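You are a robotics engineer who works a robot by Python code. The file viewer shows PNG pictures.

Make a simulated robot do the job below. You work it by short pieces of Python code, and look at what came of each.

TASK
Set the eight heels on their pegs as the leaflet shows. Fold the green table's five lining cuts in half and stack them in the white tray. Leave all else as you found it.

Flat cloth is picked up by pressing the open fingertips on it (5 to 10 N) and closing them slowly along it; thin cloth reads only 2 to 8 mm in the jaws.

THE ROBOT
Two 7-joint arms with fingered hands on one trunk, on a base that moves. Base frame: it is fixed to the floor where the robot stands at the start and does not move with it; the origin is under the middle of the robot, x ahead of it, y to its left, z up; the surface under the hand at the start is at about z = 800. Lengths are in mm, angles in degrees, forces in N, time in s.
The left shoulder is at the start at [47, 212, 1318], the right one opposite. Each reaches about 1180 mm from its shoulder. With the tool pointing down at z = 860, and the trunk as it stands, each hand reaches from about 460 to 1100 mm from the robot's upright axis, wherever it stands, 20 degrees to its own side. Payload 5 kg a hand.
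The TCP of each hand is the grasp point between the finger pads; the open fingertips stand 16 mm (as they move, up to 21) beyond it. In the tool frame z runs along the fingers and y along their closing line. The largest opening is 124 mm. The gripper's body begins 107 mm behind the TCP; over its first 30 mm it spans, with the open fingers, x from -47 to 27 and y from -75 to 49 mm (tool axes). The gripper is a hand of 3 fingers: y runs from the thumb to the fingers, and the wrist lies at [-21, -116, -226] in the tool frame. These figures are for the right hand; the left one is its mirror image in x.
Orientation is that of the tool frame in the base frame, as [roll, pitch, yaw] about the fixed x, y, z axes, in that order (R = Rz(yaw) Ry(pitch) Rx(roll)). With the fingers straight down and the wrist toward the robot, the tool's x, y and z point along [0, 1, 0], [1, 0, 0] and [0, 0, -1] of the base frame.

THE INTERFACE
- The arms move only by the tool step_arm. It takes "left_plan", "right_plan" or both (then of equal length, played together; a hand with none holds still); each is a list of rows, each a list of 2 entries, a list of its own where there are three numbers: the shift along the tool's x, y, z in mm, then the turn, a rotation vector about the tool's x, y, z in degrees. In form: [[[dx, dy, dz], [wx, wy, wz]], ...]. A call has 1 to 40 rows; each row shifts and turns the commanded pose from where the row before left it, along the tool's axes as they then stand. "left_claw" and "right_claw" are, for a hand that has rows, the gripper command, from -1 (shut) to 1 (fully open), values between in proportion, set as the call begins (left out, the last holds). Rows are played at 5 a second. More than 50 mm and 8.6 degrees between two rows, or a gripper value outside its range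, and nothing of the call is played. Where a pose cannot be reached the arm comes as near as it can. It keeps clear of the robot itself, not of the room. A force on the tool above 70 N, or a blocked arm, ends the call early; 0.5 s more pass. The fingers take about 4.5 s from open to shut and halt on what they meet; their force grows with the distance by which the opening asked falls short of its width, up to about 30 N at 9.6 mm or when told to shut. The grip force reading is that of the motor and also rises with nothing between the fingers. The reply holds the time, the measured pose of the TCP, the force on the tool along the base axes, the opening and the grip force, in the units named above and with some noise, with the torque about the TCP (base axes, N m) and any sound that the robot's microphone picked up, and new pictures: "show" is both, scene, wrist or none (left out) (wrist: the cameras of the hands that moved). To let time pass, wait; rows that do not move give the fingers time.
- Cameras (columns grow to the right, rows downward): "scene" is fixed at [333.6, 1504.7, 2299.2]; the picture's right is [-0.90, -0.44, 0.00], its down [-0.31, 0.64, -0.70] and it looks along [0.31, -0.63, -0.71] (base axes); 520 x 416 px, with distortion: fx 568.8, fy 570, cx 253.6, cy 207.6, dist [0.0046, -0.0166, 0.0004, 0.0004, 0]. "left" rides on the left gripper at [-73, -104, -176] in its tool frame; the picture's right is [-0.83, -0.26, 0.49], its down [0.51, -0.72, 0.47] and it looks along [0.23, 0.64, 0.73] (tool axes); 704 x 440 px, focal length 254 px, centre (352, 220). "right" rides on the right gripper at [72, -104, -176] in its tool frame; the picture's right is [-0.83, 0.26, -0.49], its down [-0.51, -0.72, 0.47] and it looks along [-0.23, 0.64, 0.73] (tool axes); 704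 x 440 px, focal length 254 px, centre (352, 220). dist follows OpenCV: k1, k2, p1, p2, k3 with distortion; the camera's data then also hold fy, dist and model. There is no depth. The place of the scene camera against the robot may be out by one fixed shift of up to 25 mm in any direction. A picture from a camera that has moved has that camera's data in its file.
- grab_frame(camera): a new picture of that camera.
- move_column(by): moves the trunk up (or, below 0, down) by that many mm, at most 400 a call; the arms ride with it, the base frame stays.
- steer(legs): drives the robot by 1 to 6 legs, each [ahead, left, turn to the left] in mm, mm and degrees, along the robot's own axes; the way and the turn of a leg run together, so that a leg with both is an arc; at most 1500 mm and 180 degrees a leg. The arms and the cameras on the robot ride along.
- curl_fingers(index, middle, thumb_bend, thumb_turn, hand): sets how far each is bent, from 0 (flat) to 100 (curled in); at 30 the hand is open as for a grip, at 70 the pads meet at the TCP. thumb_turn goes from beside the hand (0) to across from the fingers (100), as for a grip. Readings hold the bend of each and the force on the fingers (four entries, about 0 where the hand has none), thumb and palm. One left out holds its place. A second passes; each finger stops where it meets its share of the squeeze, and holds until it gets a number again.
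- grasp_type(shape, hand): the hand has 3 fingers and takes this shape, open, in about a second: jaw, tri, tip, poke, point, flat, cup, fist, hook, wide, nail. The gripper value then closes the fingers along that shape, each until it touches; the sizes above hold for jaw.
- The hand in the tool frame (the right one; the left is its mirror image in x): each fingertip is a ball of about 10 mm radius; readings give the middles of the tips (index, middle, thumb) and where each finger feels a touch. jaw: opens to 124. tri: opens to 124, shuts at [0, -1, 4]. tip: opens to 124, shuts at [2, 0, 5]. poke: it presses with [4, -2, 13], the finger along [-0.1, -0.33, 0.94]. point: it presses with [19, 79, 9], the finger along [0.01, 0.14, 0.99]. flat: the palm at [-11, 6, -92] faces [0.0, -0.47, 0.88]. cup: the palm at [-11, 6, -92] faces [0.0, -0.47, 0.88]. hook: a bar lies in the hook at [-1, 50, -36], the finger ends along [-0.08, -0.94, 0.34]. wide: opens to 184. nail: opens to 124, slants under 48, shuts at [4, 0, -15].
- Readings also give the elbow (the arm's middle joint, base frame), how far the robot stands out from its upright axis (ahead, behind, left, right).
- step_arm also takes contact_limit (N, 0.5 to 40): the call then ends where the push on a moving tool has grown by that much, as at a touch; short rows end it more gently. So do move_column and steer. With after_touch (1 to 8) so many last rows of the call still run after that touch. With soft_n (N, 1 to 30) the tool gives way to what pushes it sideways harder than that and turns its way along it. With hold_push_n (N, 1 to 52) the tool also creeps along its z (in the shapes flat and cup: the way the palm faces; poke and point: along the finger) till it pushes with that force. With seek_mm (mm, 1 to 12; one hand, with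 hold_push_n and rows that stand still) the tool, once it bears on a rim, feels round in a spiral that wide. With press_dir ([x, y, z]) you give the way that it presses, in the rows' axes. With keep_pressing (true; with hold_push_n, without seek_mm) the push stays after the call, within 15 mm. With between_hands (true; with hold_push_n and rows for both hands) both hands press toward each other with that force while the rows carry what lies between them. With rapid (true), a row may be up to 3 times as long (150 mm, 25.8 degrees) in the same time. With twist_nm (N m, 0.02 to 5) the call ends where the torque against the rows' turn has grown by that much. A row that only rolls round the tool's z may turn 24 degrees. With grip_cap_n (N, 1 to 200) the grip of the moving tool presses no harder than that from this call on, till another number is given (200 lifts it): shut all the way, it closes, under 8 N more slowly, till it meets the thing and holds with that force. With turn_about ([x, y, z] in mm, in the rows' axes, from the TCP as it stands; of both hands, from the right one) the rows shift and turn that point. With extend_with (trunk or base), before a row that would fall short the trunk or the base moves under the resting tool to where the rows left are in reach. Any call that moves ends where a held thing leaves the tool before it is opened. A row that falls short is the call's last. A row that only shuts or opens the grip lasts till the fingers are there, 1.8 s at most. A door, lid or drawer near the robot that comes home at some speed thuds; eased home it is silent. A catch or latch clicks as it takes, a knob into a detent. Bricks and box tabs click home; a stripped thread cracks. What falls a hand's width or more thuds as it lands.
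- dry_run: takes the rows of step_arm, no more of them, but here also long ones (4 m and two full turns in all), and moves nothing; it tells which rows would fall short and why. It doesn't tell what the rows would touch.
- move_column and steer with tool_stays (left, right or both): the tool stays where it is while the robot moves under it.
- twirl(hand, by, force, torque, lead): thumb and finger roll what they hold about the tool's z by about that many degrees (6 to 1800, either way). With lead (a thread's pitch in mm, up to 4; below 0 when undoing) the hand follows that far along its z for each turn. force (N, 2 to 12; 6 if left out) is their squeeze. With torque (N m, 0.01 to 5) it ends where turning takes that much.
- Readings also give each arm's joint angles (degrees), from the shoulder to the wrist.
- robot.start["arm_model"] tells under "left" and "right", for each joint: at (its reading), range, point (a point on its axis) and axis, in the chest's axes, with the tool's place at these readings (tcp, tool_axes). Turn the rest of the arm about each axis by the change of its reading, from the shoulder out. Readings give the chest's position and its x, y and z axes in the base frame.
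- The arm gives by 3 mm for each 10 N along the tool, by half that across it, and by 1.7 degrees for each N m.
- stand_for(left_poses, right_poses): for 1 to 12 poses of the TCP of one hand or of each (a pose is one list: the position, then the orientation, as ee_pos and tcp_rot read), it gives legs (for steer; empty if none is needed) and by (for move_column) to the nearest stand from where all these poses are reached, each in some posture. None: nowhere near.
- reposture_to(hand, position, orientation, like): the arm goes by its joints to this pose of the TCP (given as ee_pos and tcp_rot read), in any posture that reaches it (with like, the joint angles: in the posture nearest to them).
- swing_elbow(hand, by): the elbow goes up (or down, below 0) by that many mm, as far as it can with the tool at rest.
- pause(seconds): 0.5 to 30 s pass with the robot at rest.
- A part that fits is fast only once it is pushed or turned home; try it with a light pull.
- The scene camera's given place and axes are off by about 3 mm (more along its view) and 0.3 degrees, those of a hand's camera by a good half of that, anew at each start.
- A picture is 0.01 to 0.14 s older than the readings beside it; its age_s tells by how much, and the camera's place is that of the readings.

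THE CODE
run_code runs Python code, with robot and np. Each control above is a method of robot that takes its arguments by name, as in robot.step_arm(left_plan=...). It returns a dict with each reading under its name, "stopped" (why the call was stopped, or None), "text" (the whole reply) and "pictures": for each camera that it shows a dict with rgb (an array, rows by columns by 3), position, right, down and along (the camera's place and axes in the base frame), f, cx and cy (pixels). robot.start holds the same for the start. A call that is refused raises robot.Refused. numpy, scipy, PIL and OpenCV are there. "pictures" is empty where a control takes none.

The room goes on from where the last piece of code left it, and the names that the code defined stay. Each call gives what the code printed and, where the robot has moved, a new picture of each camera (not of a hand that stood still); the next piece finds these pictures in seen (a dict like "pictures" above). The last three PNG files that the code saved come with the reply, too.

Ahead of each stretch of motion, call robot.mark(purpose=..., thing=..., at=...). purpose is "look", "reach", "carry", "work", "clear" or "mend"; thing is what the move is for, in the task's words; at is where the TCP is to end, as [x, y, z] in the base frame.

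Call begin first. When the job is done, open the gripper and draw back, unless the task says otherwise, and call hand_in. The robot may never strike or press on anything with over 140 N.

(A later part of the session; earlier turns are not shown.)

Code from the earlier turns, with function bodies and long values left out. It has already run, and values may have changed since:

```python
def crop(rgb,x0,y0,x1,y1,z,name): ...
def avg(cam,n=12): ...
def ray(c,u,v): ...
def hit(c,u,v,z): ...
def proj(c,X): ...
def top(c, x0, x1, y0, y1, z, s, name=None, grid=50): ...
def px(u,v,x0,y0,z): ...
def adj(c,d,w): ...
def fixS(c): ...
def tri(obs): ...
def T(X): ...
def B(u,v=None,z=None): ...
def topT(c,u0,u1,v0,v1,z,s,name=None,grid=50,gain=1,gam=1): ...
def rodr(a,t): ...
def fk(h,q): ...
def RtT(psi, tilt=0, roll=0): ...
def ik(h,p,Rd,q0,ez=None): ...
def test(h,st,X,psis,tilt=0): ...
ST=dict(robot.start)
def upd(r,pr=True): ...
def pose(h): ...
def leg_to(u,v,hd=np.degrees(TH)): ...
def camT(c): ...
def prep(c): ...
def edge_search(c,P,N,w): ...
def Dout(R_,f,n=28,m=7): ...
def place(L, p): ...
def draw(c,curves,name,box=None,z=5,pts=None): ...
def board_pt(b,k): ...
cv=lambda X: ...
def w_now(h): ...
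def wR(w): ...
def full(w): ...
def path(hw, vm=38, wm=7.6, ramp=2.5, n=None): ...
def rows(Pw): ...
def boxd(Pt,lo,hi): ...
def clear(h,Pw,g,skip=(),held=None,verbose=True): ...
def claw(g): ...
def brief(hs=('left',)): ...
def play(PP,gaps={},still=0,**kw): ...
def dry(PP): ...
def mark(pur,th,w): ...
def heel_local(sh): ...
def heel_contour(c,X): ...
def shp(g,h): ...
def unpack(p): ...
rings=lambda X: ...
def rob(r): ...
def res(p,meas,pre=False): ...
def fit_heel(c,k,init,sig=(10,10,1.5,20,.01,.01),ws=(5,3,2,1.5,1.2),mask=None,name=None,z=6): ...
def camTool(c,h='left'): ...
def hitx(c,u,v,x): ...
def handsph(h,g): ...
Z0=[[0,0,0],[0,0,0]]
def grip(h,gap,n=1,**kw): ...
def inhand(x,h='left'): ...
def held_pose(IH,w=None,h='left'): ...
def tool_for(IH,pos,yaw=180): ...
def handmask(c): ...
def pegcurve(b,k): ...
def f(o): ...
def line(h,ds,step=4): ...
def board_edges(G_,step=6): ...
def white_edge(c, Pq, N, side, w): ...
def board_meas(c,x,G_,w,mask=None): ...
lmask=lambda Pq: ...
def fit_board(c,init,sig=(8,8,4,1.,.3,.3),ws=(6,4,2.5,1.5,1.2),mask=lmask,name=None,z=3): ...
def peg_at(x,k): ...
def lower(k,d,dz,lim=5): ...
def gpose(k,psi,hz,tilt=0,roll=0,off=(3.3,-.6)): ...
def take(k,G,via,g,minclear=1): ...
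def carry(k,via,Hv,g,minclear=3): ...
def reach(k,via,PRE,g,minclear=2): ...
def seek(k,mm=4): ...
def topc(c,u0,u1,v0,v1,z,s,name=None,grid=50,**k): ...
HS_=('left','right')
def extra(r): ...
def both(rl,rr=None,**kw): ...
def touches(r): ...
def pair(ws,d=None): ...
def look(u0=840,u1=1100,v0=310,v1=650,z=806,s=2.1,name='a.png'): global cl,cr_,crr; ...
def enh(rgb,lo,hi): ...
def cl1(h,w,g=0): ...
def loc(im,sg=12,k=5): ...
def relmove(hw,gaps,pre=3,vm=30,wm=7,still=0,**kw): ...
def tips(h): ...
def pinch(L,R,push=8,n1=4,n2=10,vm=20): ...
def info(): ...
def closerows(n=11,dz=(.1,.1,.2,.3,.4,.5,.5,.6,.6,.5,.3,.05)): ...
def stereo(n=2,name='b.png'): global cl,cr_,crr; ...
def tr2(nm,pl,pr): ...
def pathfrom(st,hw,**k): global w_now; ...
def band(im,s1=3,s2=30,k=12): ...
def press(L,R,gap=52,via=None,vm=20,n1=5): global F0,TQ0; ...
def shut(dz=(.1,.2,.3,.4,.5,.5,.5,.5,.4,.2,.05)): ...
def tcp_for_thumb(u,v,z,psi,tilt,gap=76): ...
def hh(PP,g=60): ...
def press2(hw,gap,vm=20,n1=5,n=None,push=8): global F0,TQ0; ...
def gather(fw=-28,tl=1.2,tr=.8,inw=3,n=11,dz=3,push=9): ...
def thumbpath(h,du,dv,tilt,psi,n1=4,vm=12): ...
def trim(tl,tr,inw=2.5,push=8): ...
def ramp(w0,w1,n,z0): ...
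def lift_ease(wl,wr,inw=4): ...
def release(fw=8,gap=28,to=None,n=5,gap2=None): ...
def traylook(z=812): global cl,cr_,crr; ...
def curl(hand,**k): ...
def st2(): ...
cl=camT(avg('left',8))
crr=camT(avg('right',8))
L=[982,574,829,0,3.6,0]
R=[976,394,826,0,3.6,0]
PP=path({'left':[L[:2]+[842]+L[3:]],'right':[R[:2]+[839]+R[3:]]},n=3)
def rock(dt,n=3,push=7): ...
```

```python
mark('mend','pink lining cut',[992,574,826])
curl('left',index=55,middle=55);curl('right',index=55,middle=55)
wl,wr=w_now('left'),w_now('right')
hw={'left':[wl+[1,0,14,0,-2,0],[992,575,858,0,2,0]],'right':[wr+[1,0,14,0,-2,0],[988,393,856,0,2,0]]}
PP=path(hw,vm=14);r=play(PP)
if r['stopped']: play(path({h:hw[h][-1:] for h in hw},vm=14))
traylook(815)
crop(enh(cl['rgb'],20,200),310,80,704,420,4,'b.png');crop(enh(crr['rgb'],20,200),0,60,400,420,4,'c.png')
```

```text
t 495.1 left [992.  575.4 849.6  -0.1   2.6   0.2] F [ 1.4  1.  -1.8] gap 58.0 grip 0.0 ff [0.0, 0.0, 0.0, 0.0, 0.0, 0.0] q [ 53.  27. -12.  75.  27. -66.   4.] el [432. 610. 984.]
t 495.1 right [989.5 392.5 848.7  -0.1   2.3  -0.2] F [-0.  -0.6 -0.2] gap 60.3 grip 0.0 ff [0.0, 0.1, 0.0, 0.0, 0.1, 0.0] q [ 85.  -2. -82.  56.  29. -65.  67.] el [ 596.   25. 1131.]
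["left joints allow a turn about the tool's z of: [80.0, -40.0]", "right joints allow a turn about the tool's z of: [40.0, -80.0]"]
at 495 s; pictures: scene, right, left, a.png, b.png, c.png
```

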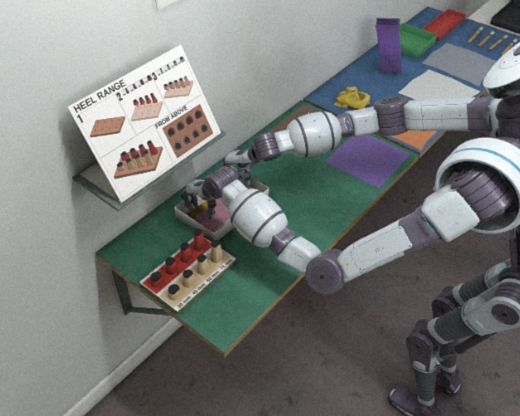

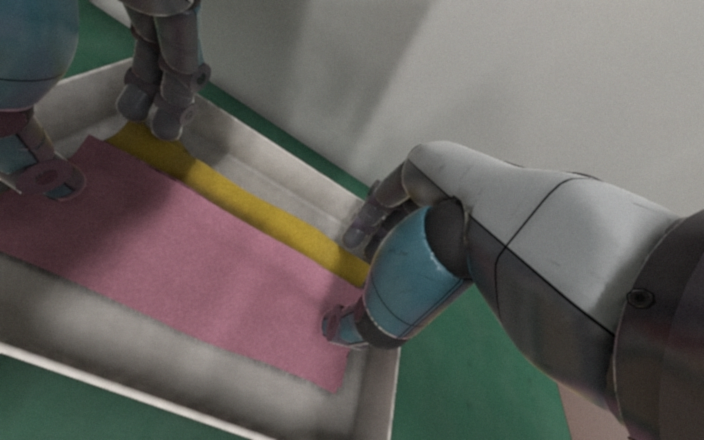

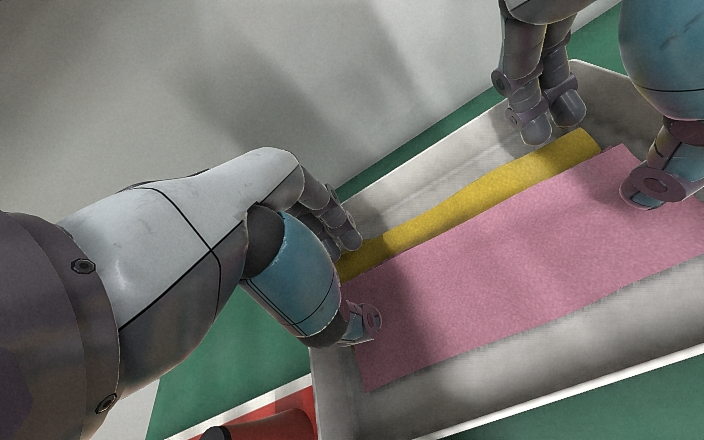

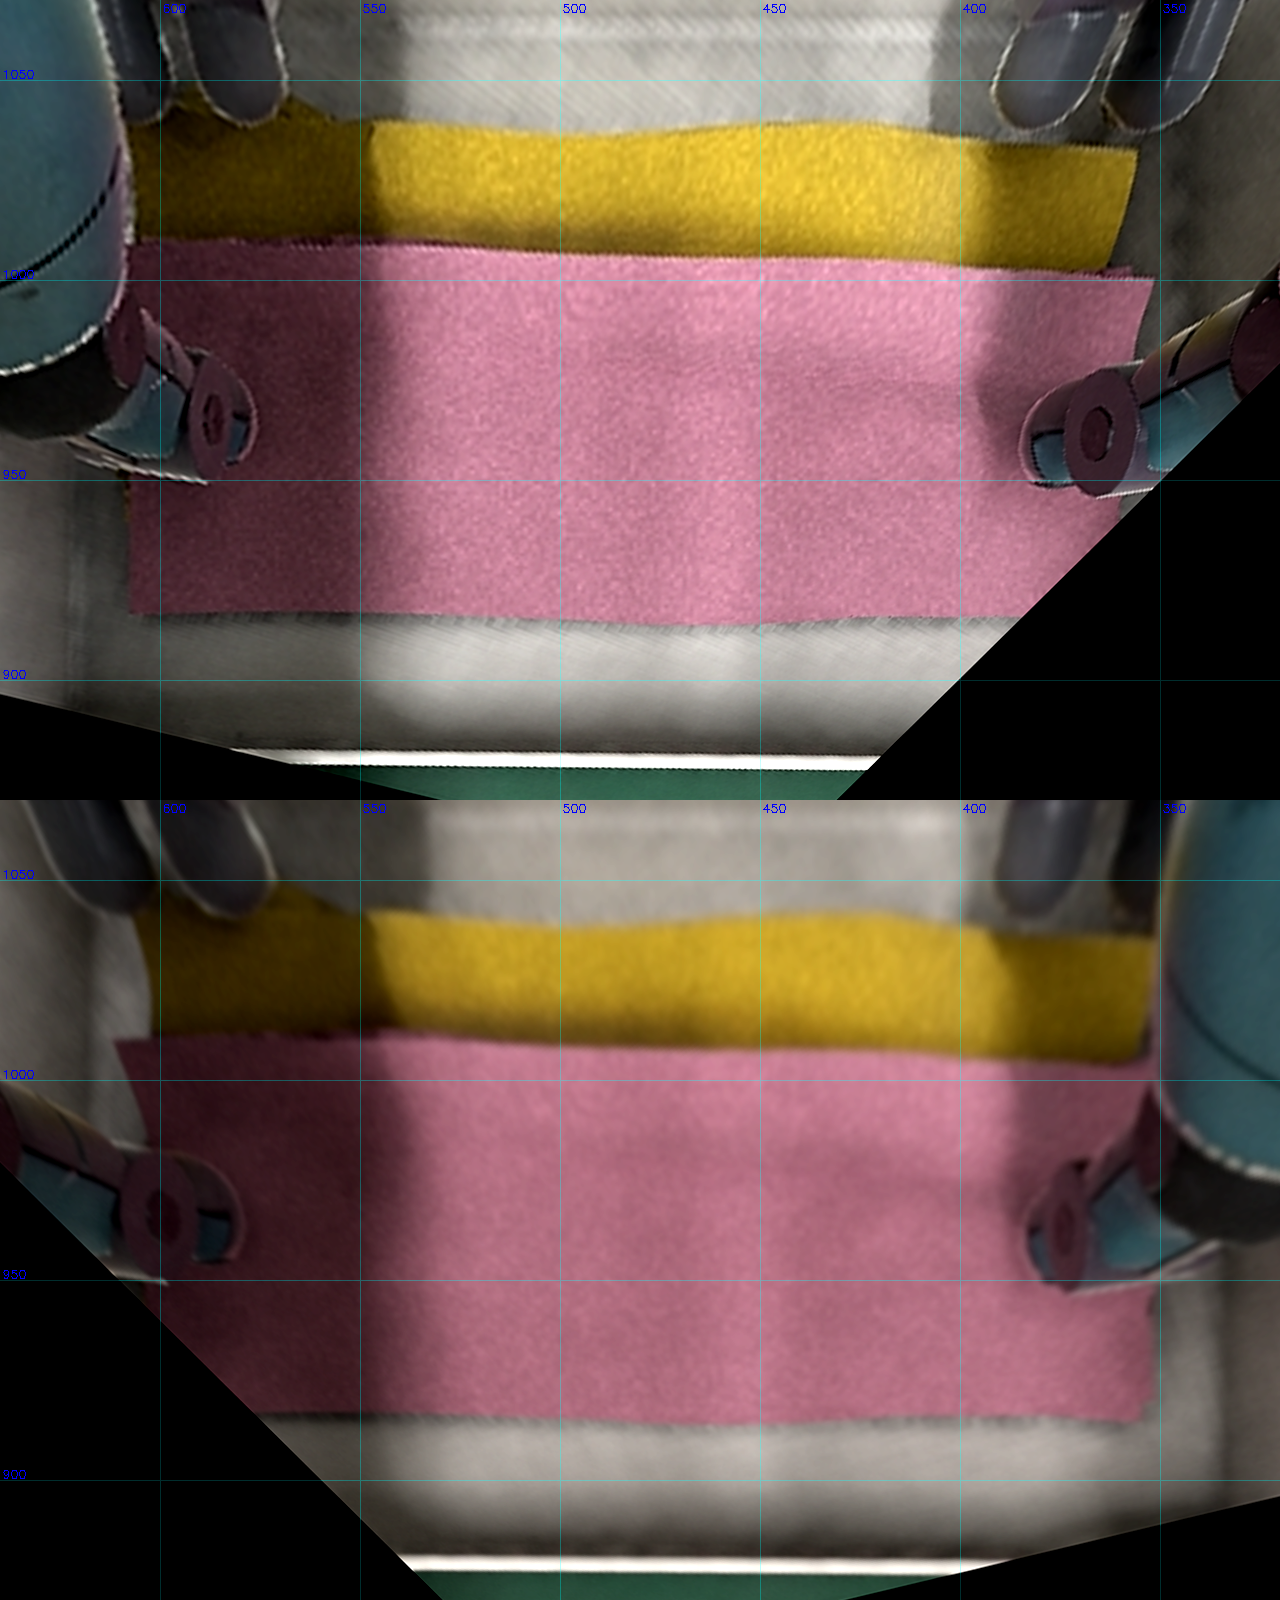

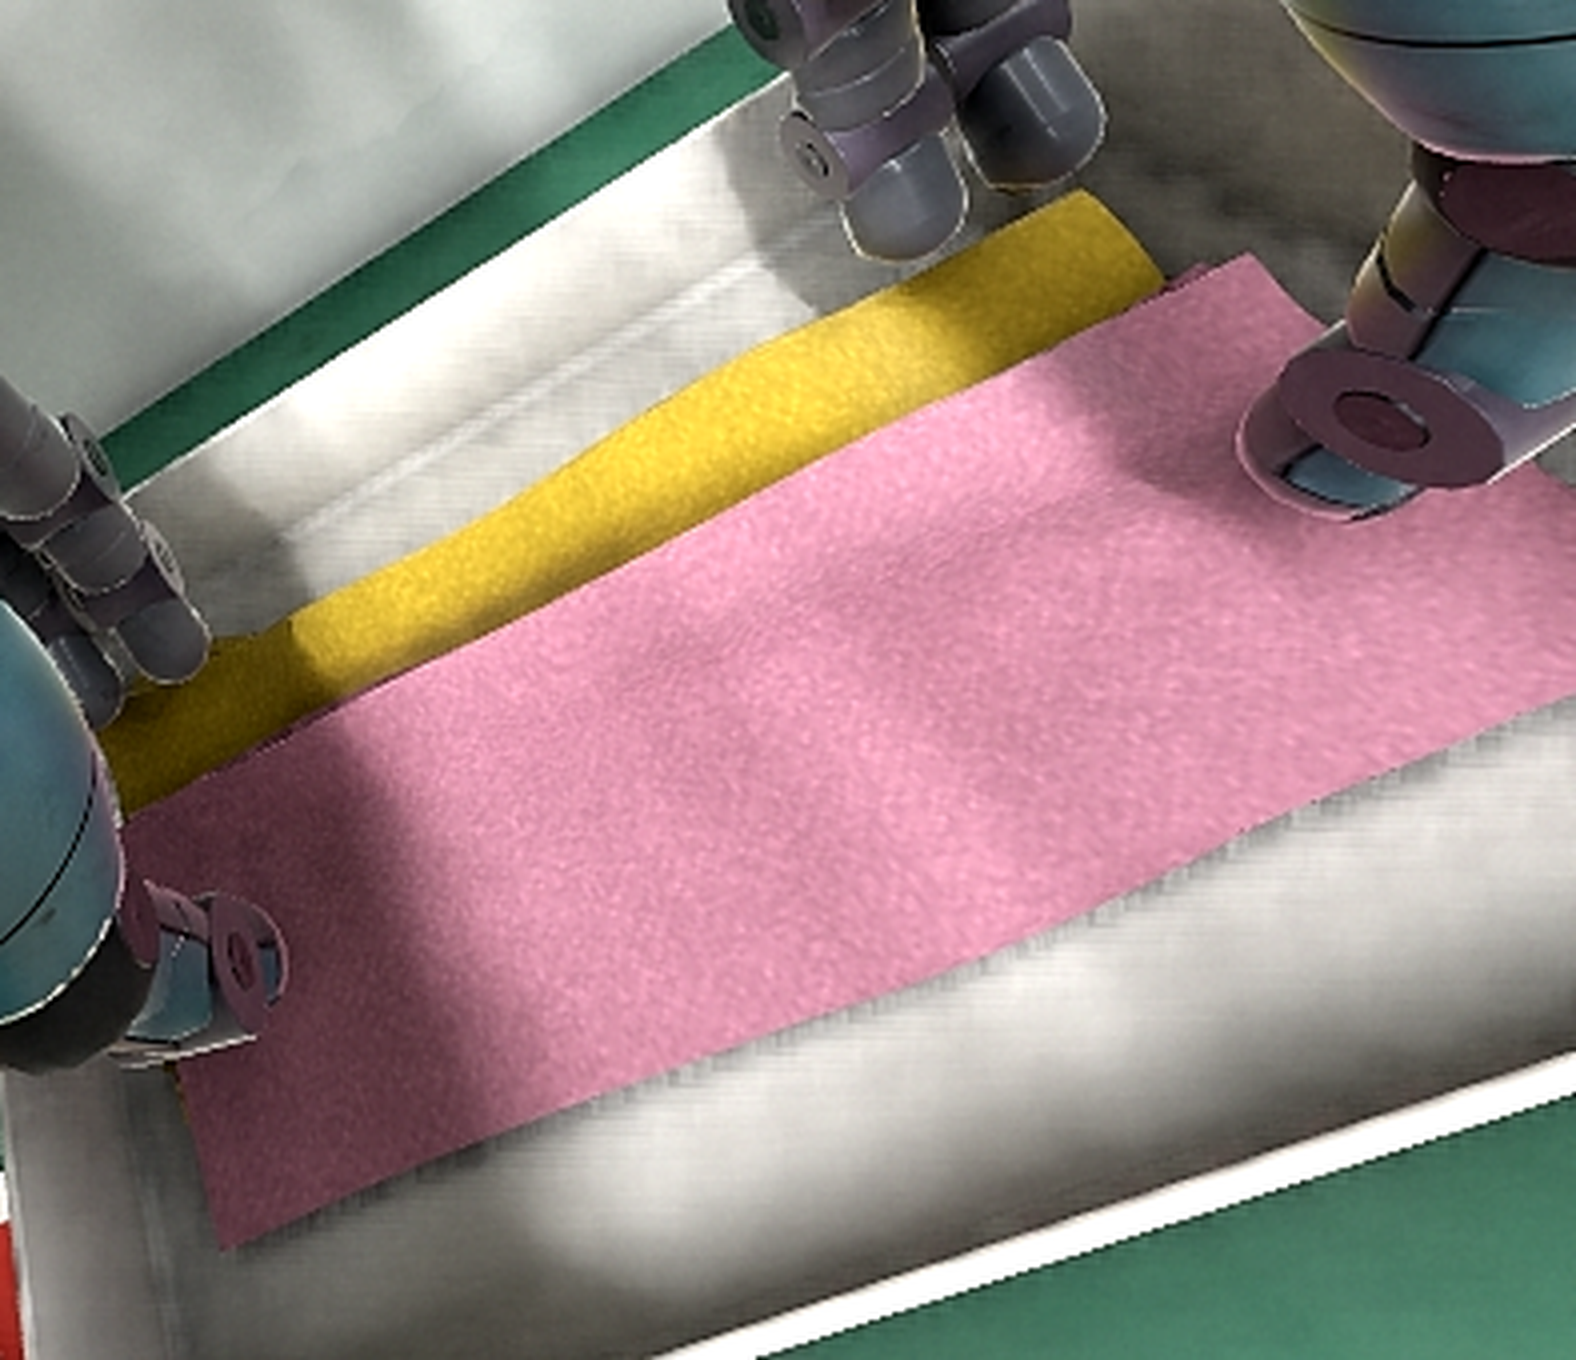

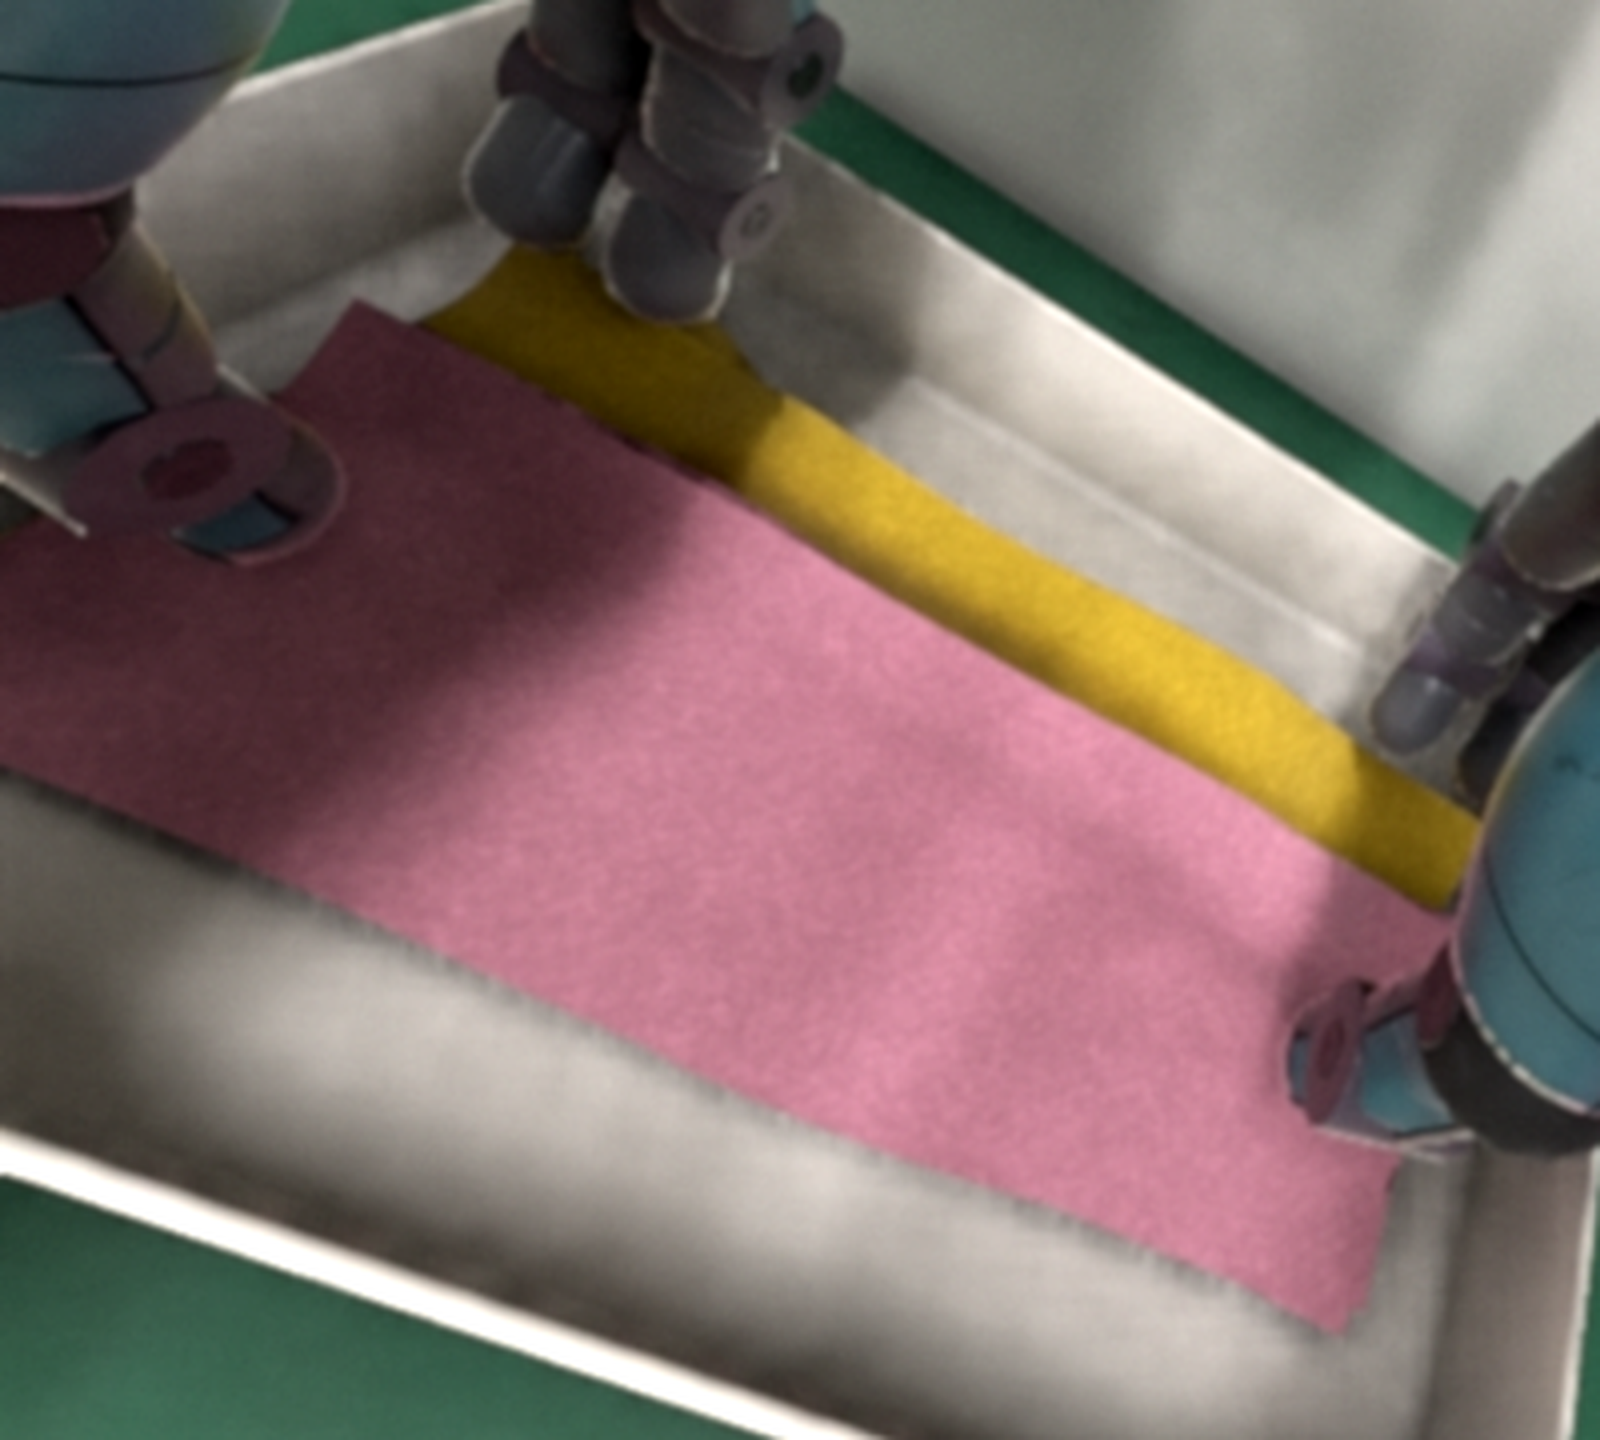

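```python
curl('left',index=49,middle=49,thumb_bend=69);curl('right',index=49,middle=49,thumb_bend=69);info()
L=[976,578,828,0,3.6,0];R=[966,395,825.5,0,3.6,0]
mark('reach','pink lining cut',[976,578,821])
PP=path({'left':[L[:2]+[843]+L[3:],L],'right':[R[:2]+[841]+R[3:],R]},vm=12)
for h in PP: clear(h,PP[h],62)
play(PP)
TQ0={h:T(np.array(ST[h+'_torque'],float)) for h in HS_};F0={h:T(np.array(ST[h+'_contact_force'],float)) for h in HS_}
both([Z0]*5,hold_push_n=6)
st2();traylook(815)
```

```text
left tips [[-9.1, 42.1, 5.5], [15.6, 42.5, 4.9], [-3.9, -13.4, 3.2]] torque [-0.2   0.06 -0.12]
right tips [[9.6, 42.0, 5.3], [-15.5, 42.0, 5.5], [2.8, -13.1, 4.2]] torque [0.04 0.01 0.04]
left 6 rows; ik err 0.0; q [ 49.  27. -11.  77.  27. -63.   5.] hand-table 9@6; hand-tray 18@0;
right 6 rows; ik err 0.0; q [ 82.  -0. -83.  60.  26. -65.  71.] hand-table 7@6; hand-tray 20@0;
t 499.8 left [976.4 577.7 829.2  -0.1   3.3   0.2] F [ 1.5  1.3 -1.7] gap 40.0 grip 0.0 ff [0.0, 0.0, 0.0, 0.0, 0.1, 0.0] q [ 50.  27. -12.  77.  27. -64.   4.] el [411. 614. 972.]
t 499.8 right [965.6 394.9 825.3  -0.1   3.6  -0.1] F [-0.1 -0.7  0.2] gap 40.3 grip 0.0 ff [0.0, 0.0, 0.0, 0.1, 0.1, 0.0] q [ 83.  -0. -83.  60.  26. -65.  71.] el [ 590.   13. 1115.]
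["left joints allow a turn about the tool's z of: [90.0, -40.0]", "right joints allow a turn about the tool's z of: [40.0, -90.0]"]
t 501.0 left [976.3 577.6 822.8  -0.1   3.3   0.1] F [-0.3  0.8  7.3] gap 39.1 grip 0.1 ff [0.0, 0.0, 0.0, 0.1, 0.1, 0.0] q [ 50.  27. -12.  76.  27. -63.   4.] el [412. 612. 971.]
t 501.0 right [965.3 395.4 820.6  -0.1   3.6   0. ] F [-0.5 -1.   6.6] gap 39.4 grip 0.1 ff [0.0, 0.0, 0.0, 0.0, 0.0, 0.0] q [ 82.  -0. -83.  59.  26. -65.  71.] el [ 589.   16. 1113.]
left [976.3 577.6 822.8  -0.1   3.3   0.1] lever [  9.  -14.8  -0.4] tips [[-9.1, 42.1, 5.5], [15.6, 42.5, 4.9], [-3.3, -11.6, 4.2]] bend [49.0, 49.0, 69.0, 100.0]
right [965.3 395.4 820.6  -0.1   3.6   0. ] lever [  6.4 -25.8  -0.2] tips [[9.6, 42.0, 5.3], [-15.5, 42.0, 5.5], [3.0, -11.8, 2.9]] bend [49.0, 49.0, 69.0, 100.0]
at 501 s; pictures: scene, right, left, a.png
```

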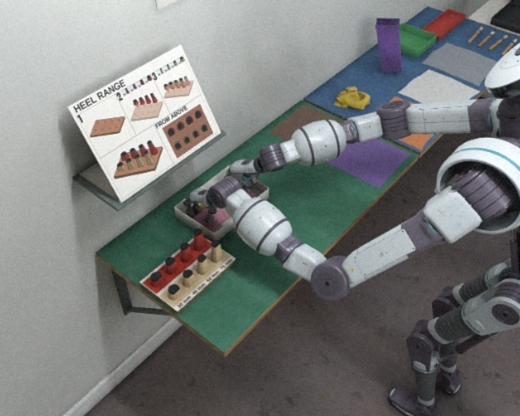

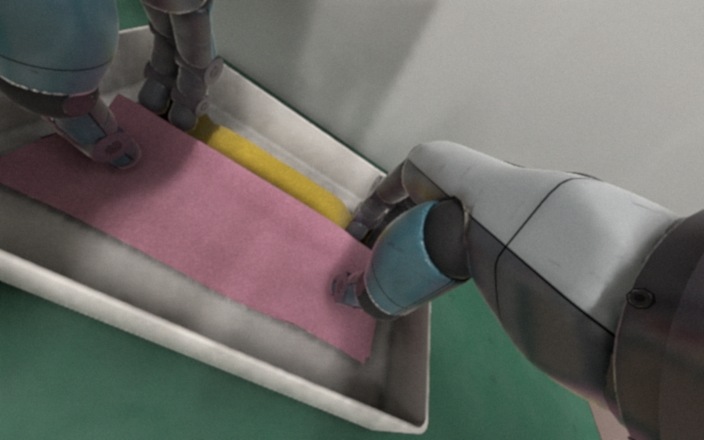

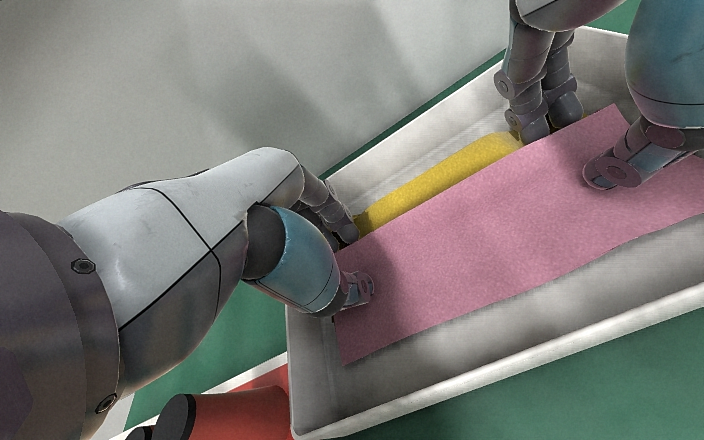

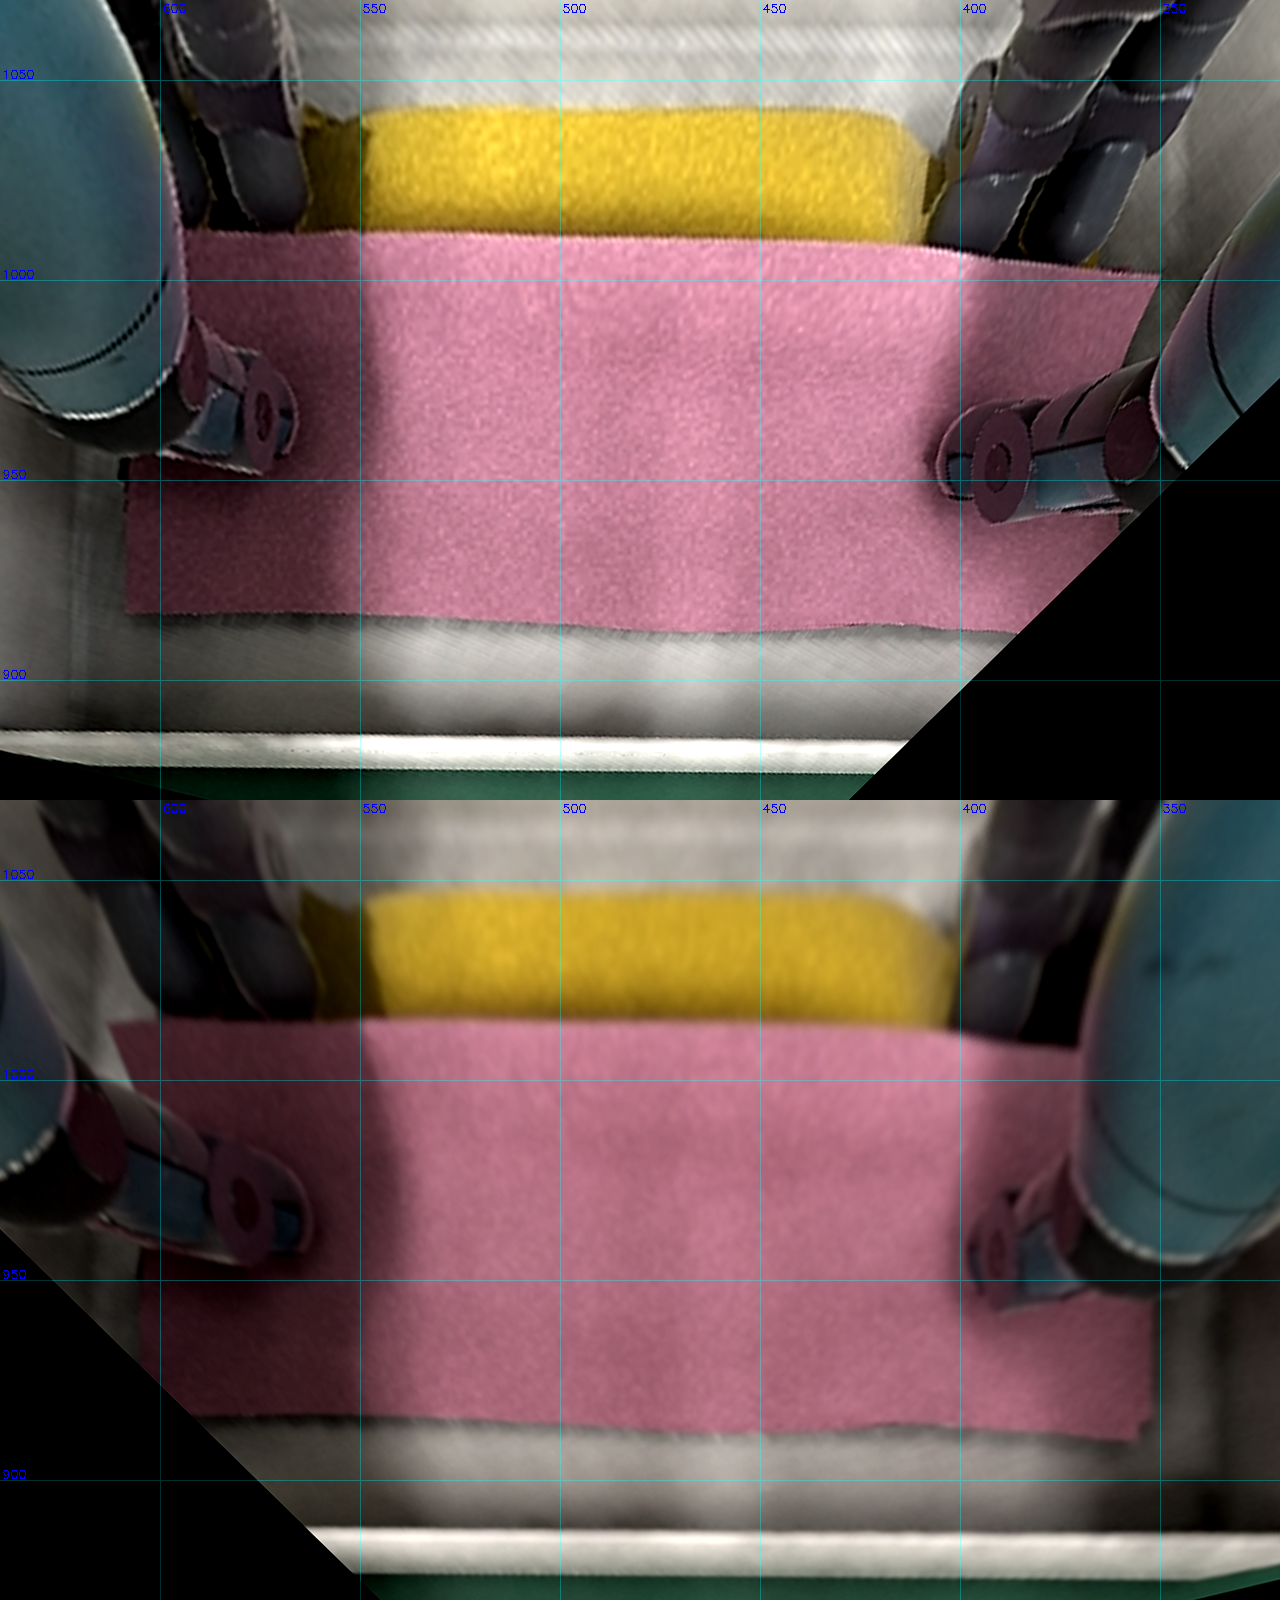

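```python
mark('work','pink lining cut',w_now('left'))
curl('left',index=61,middle=61);curl('right',index=61,middle=61)
st2();traylook(815)
crop(enh(cl['rgb'],20,200),310,80,704,420,4,'b.png');crop(enh(crr['rgb'],20,200),0,60,400,420,4,'c.png')
```

```text
left [976.7 577.7 822.8  -0.1   3.4   0.1] lever [  8.  -11.5  -0.4] tips [[-9.0, 23.2, 5.3], [15.2, 22.5, 5.3], [-3.3, -11.6, 4.2]] bend [60.0, 61.0, 69.0, 100.0]
right [965.5 395.5 820.6  -0.1   3.6   0. ] lever [  5.6 -25.5  -1. ] tips [[9.5, 24.3, 4.0], [-15.7, 24.4, 5.2], [3.0, -11.8, 2.9]] bend [61.0, 61.0, 69.0, 100.0]
at 503 s; pictures: scene, right, left, a.png, b.png, c.png
```

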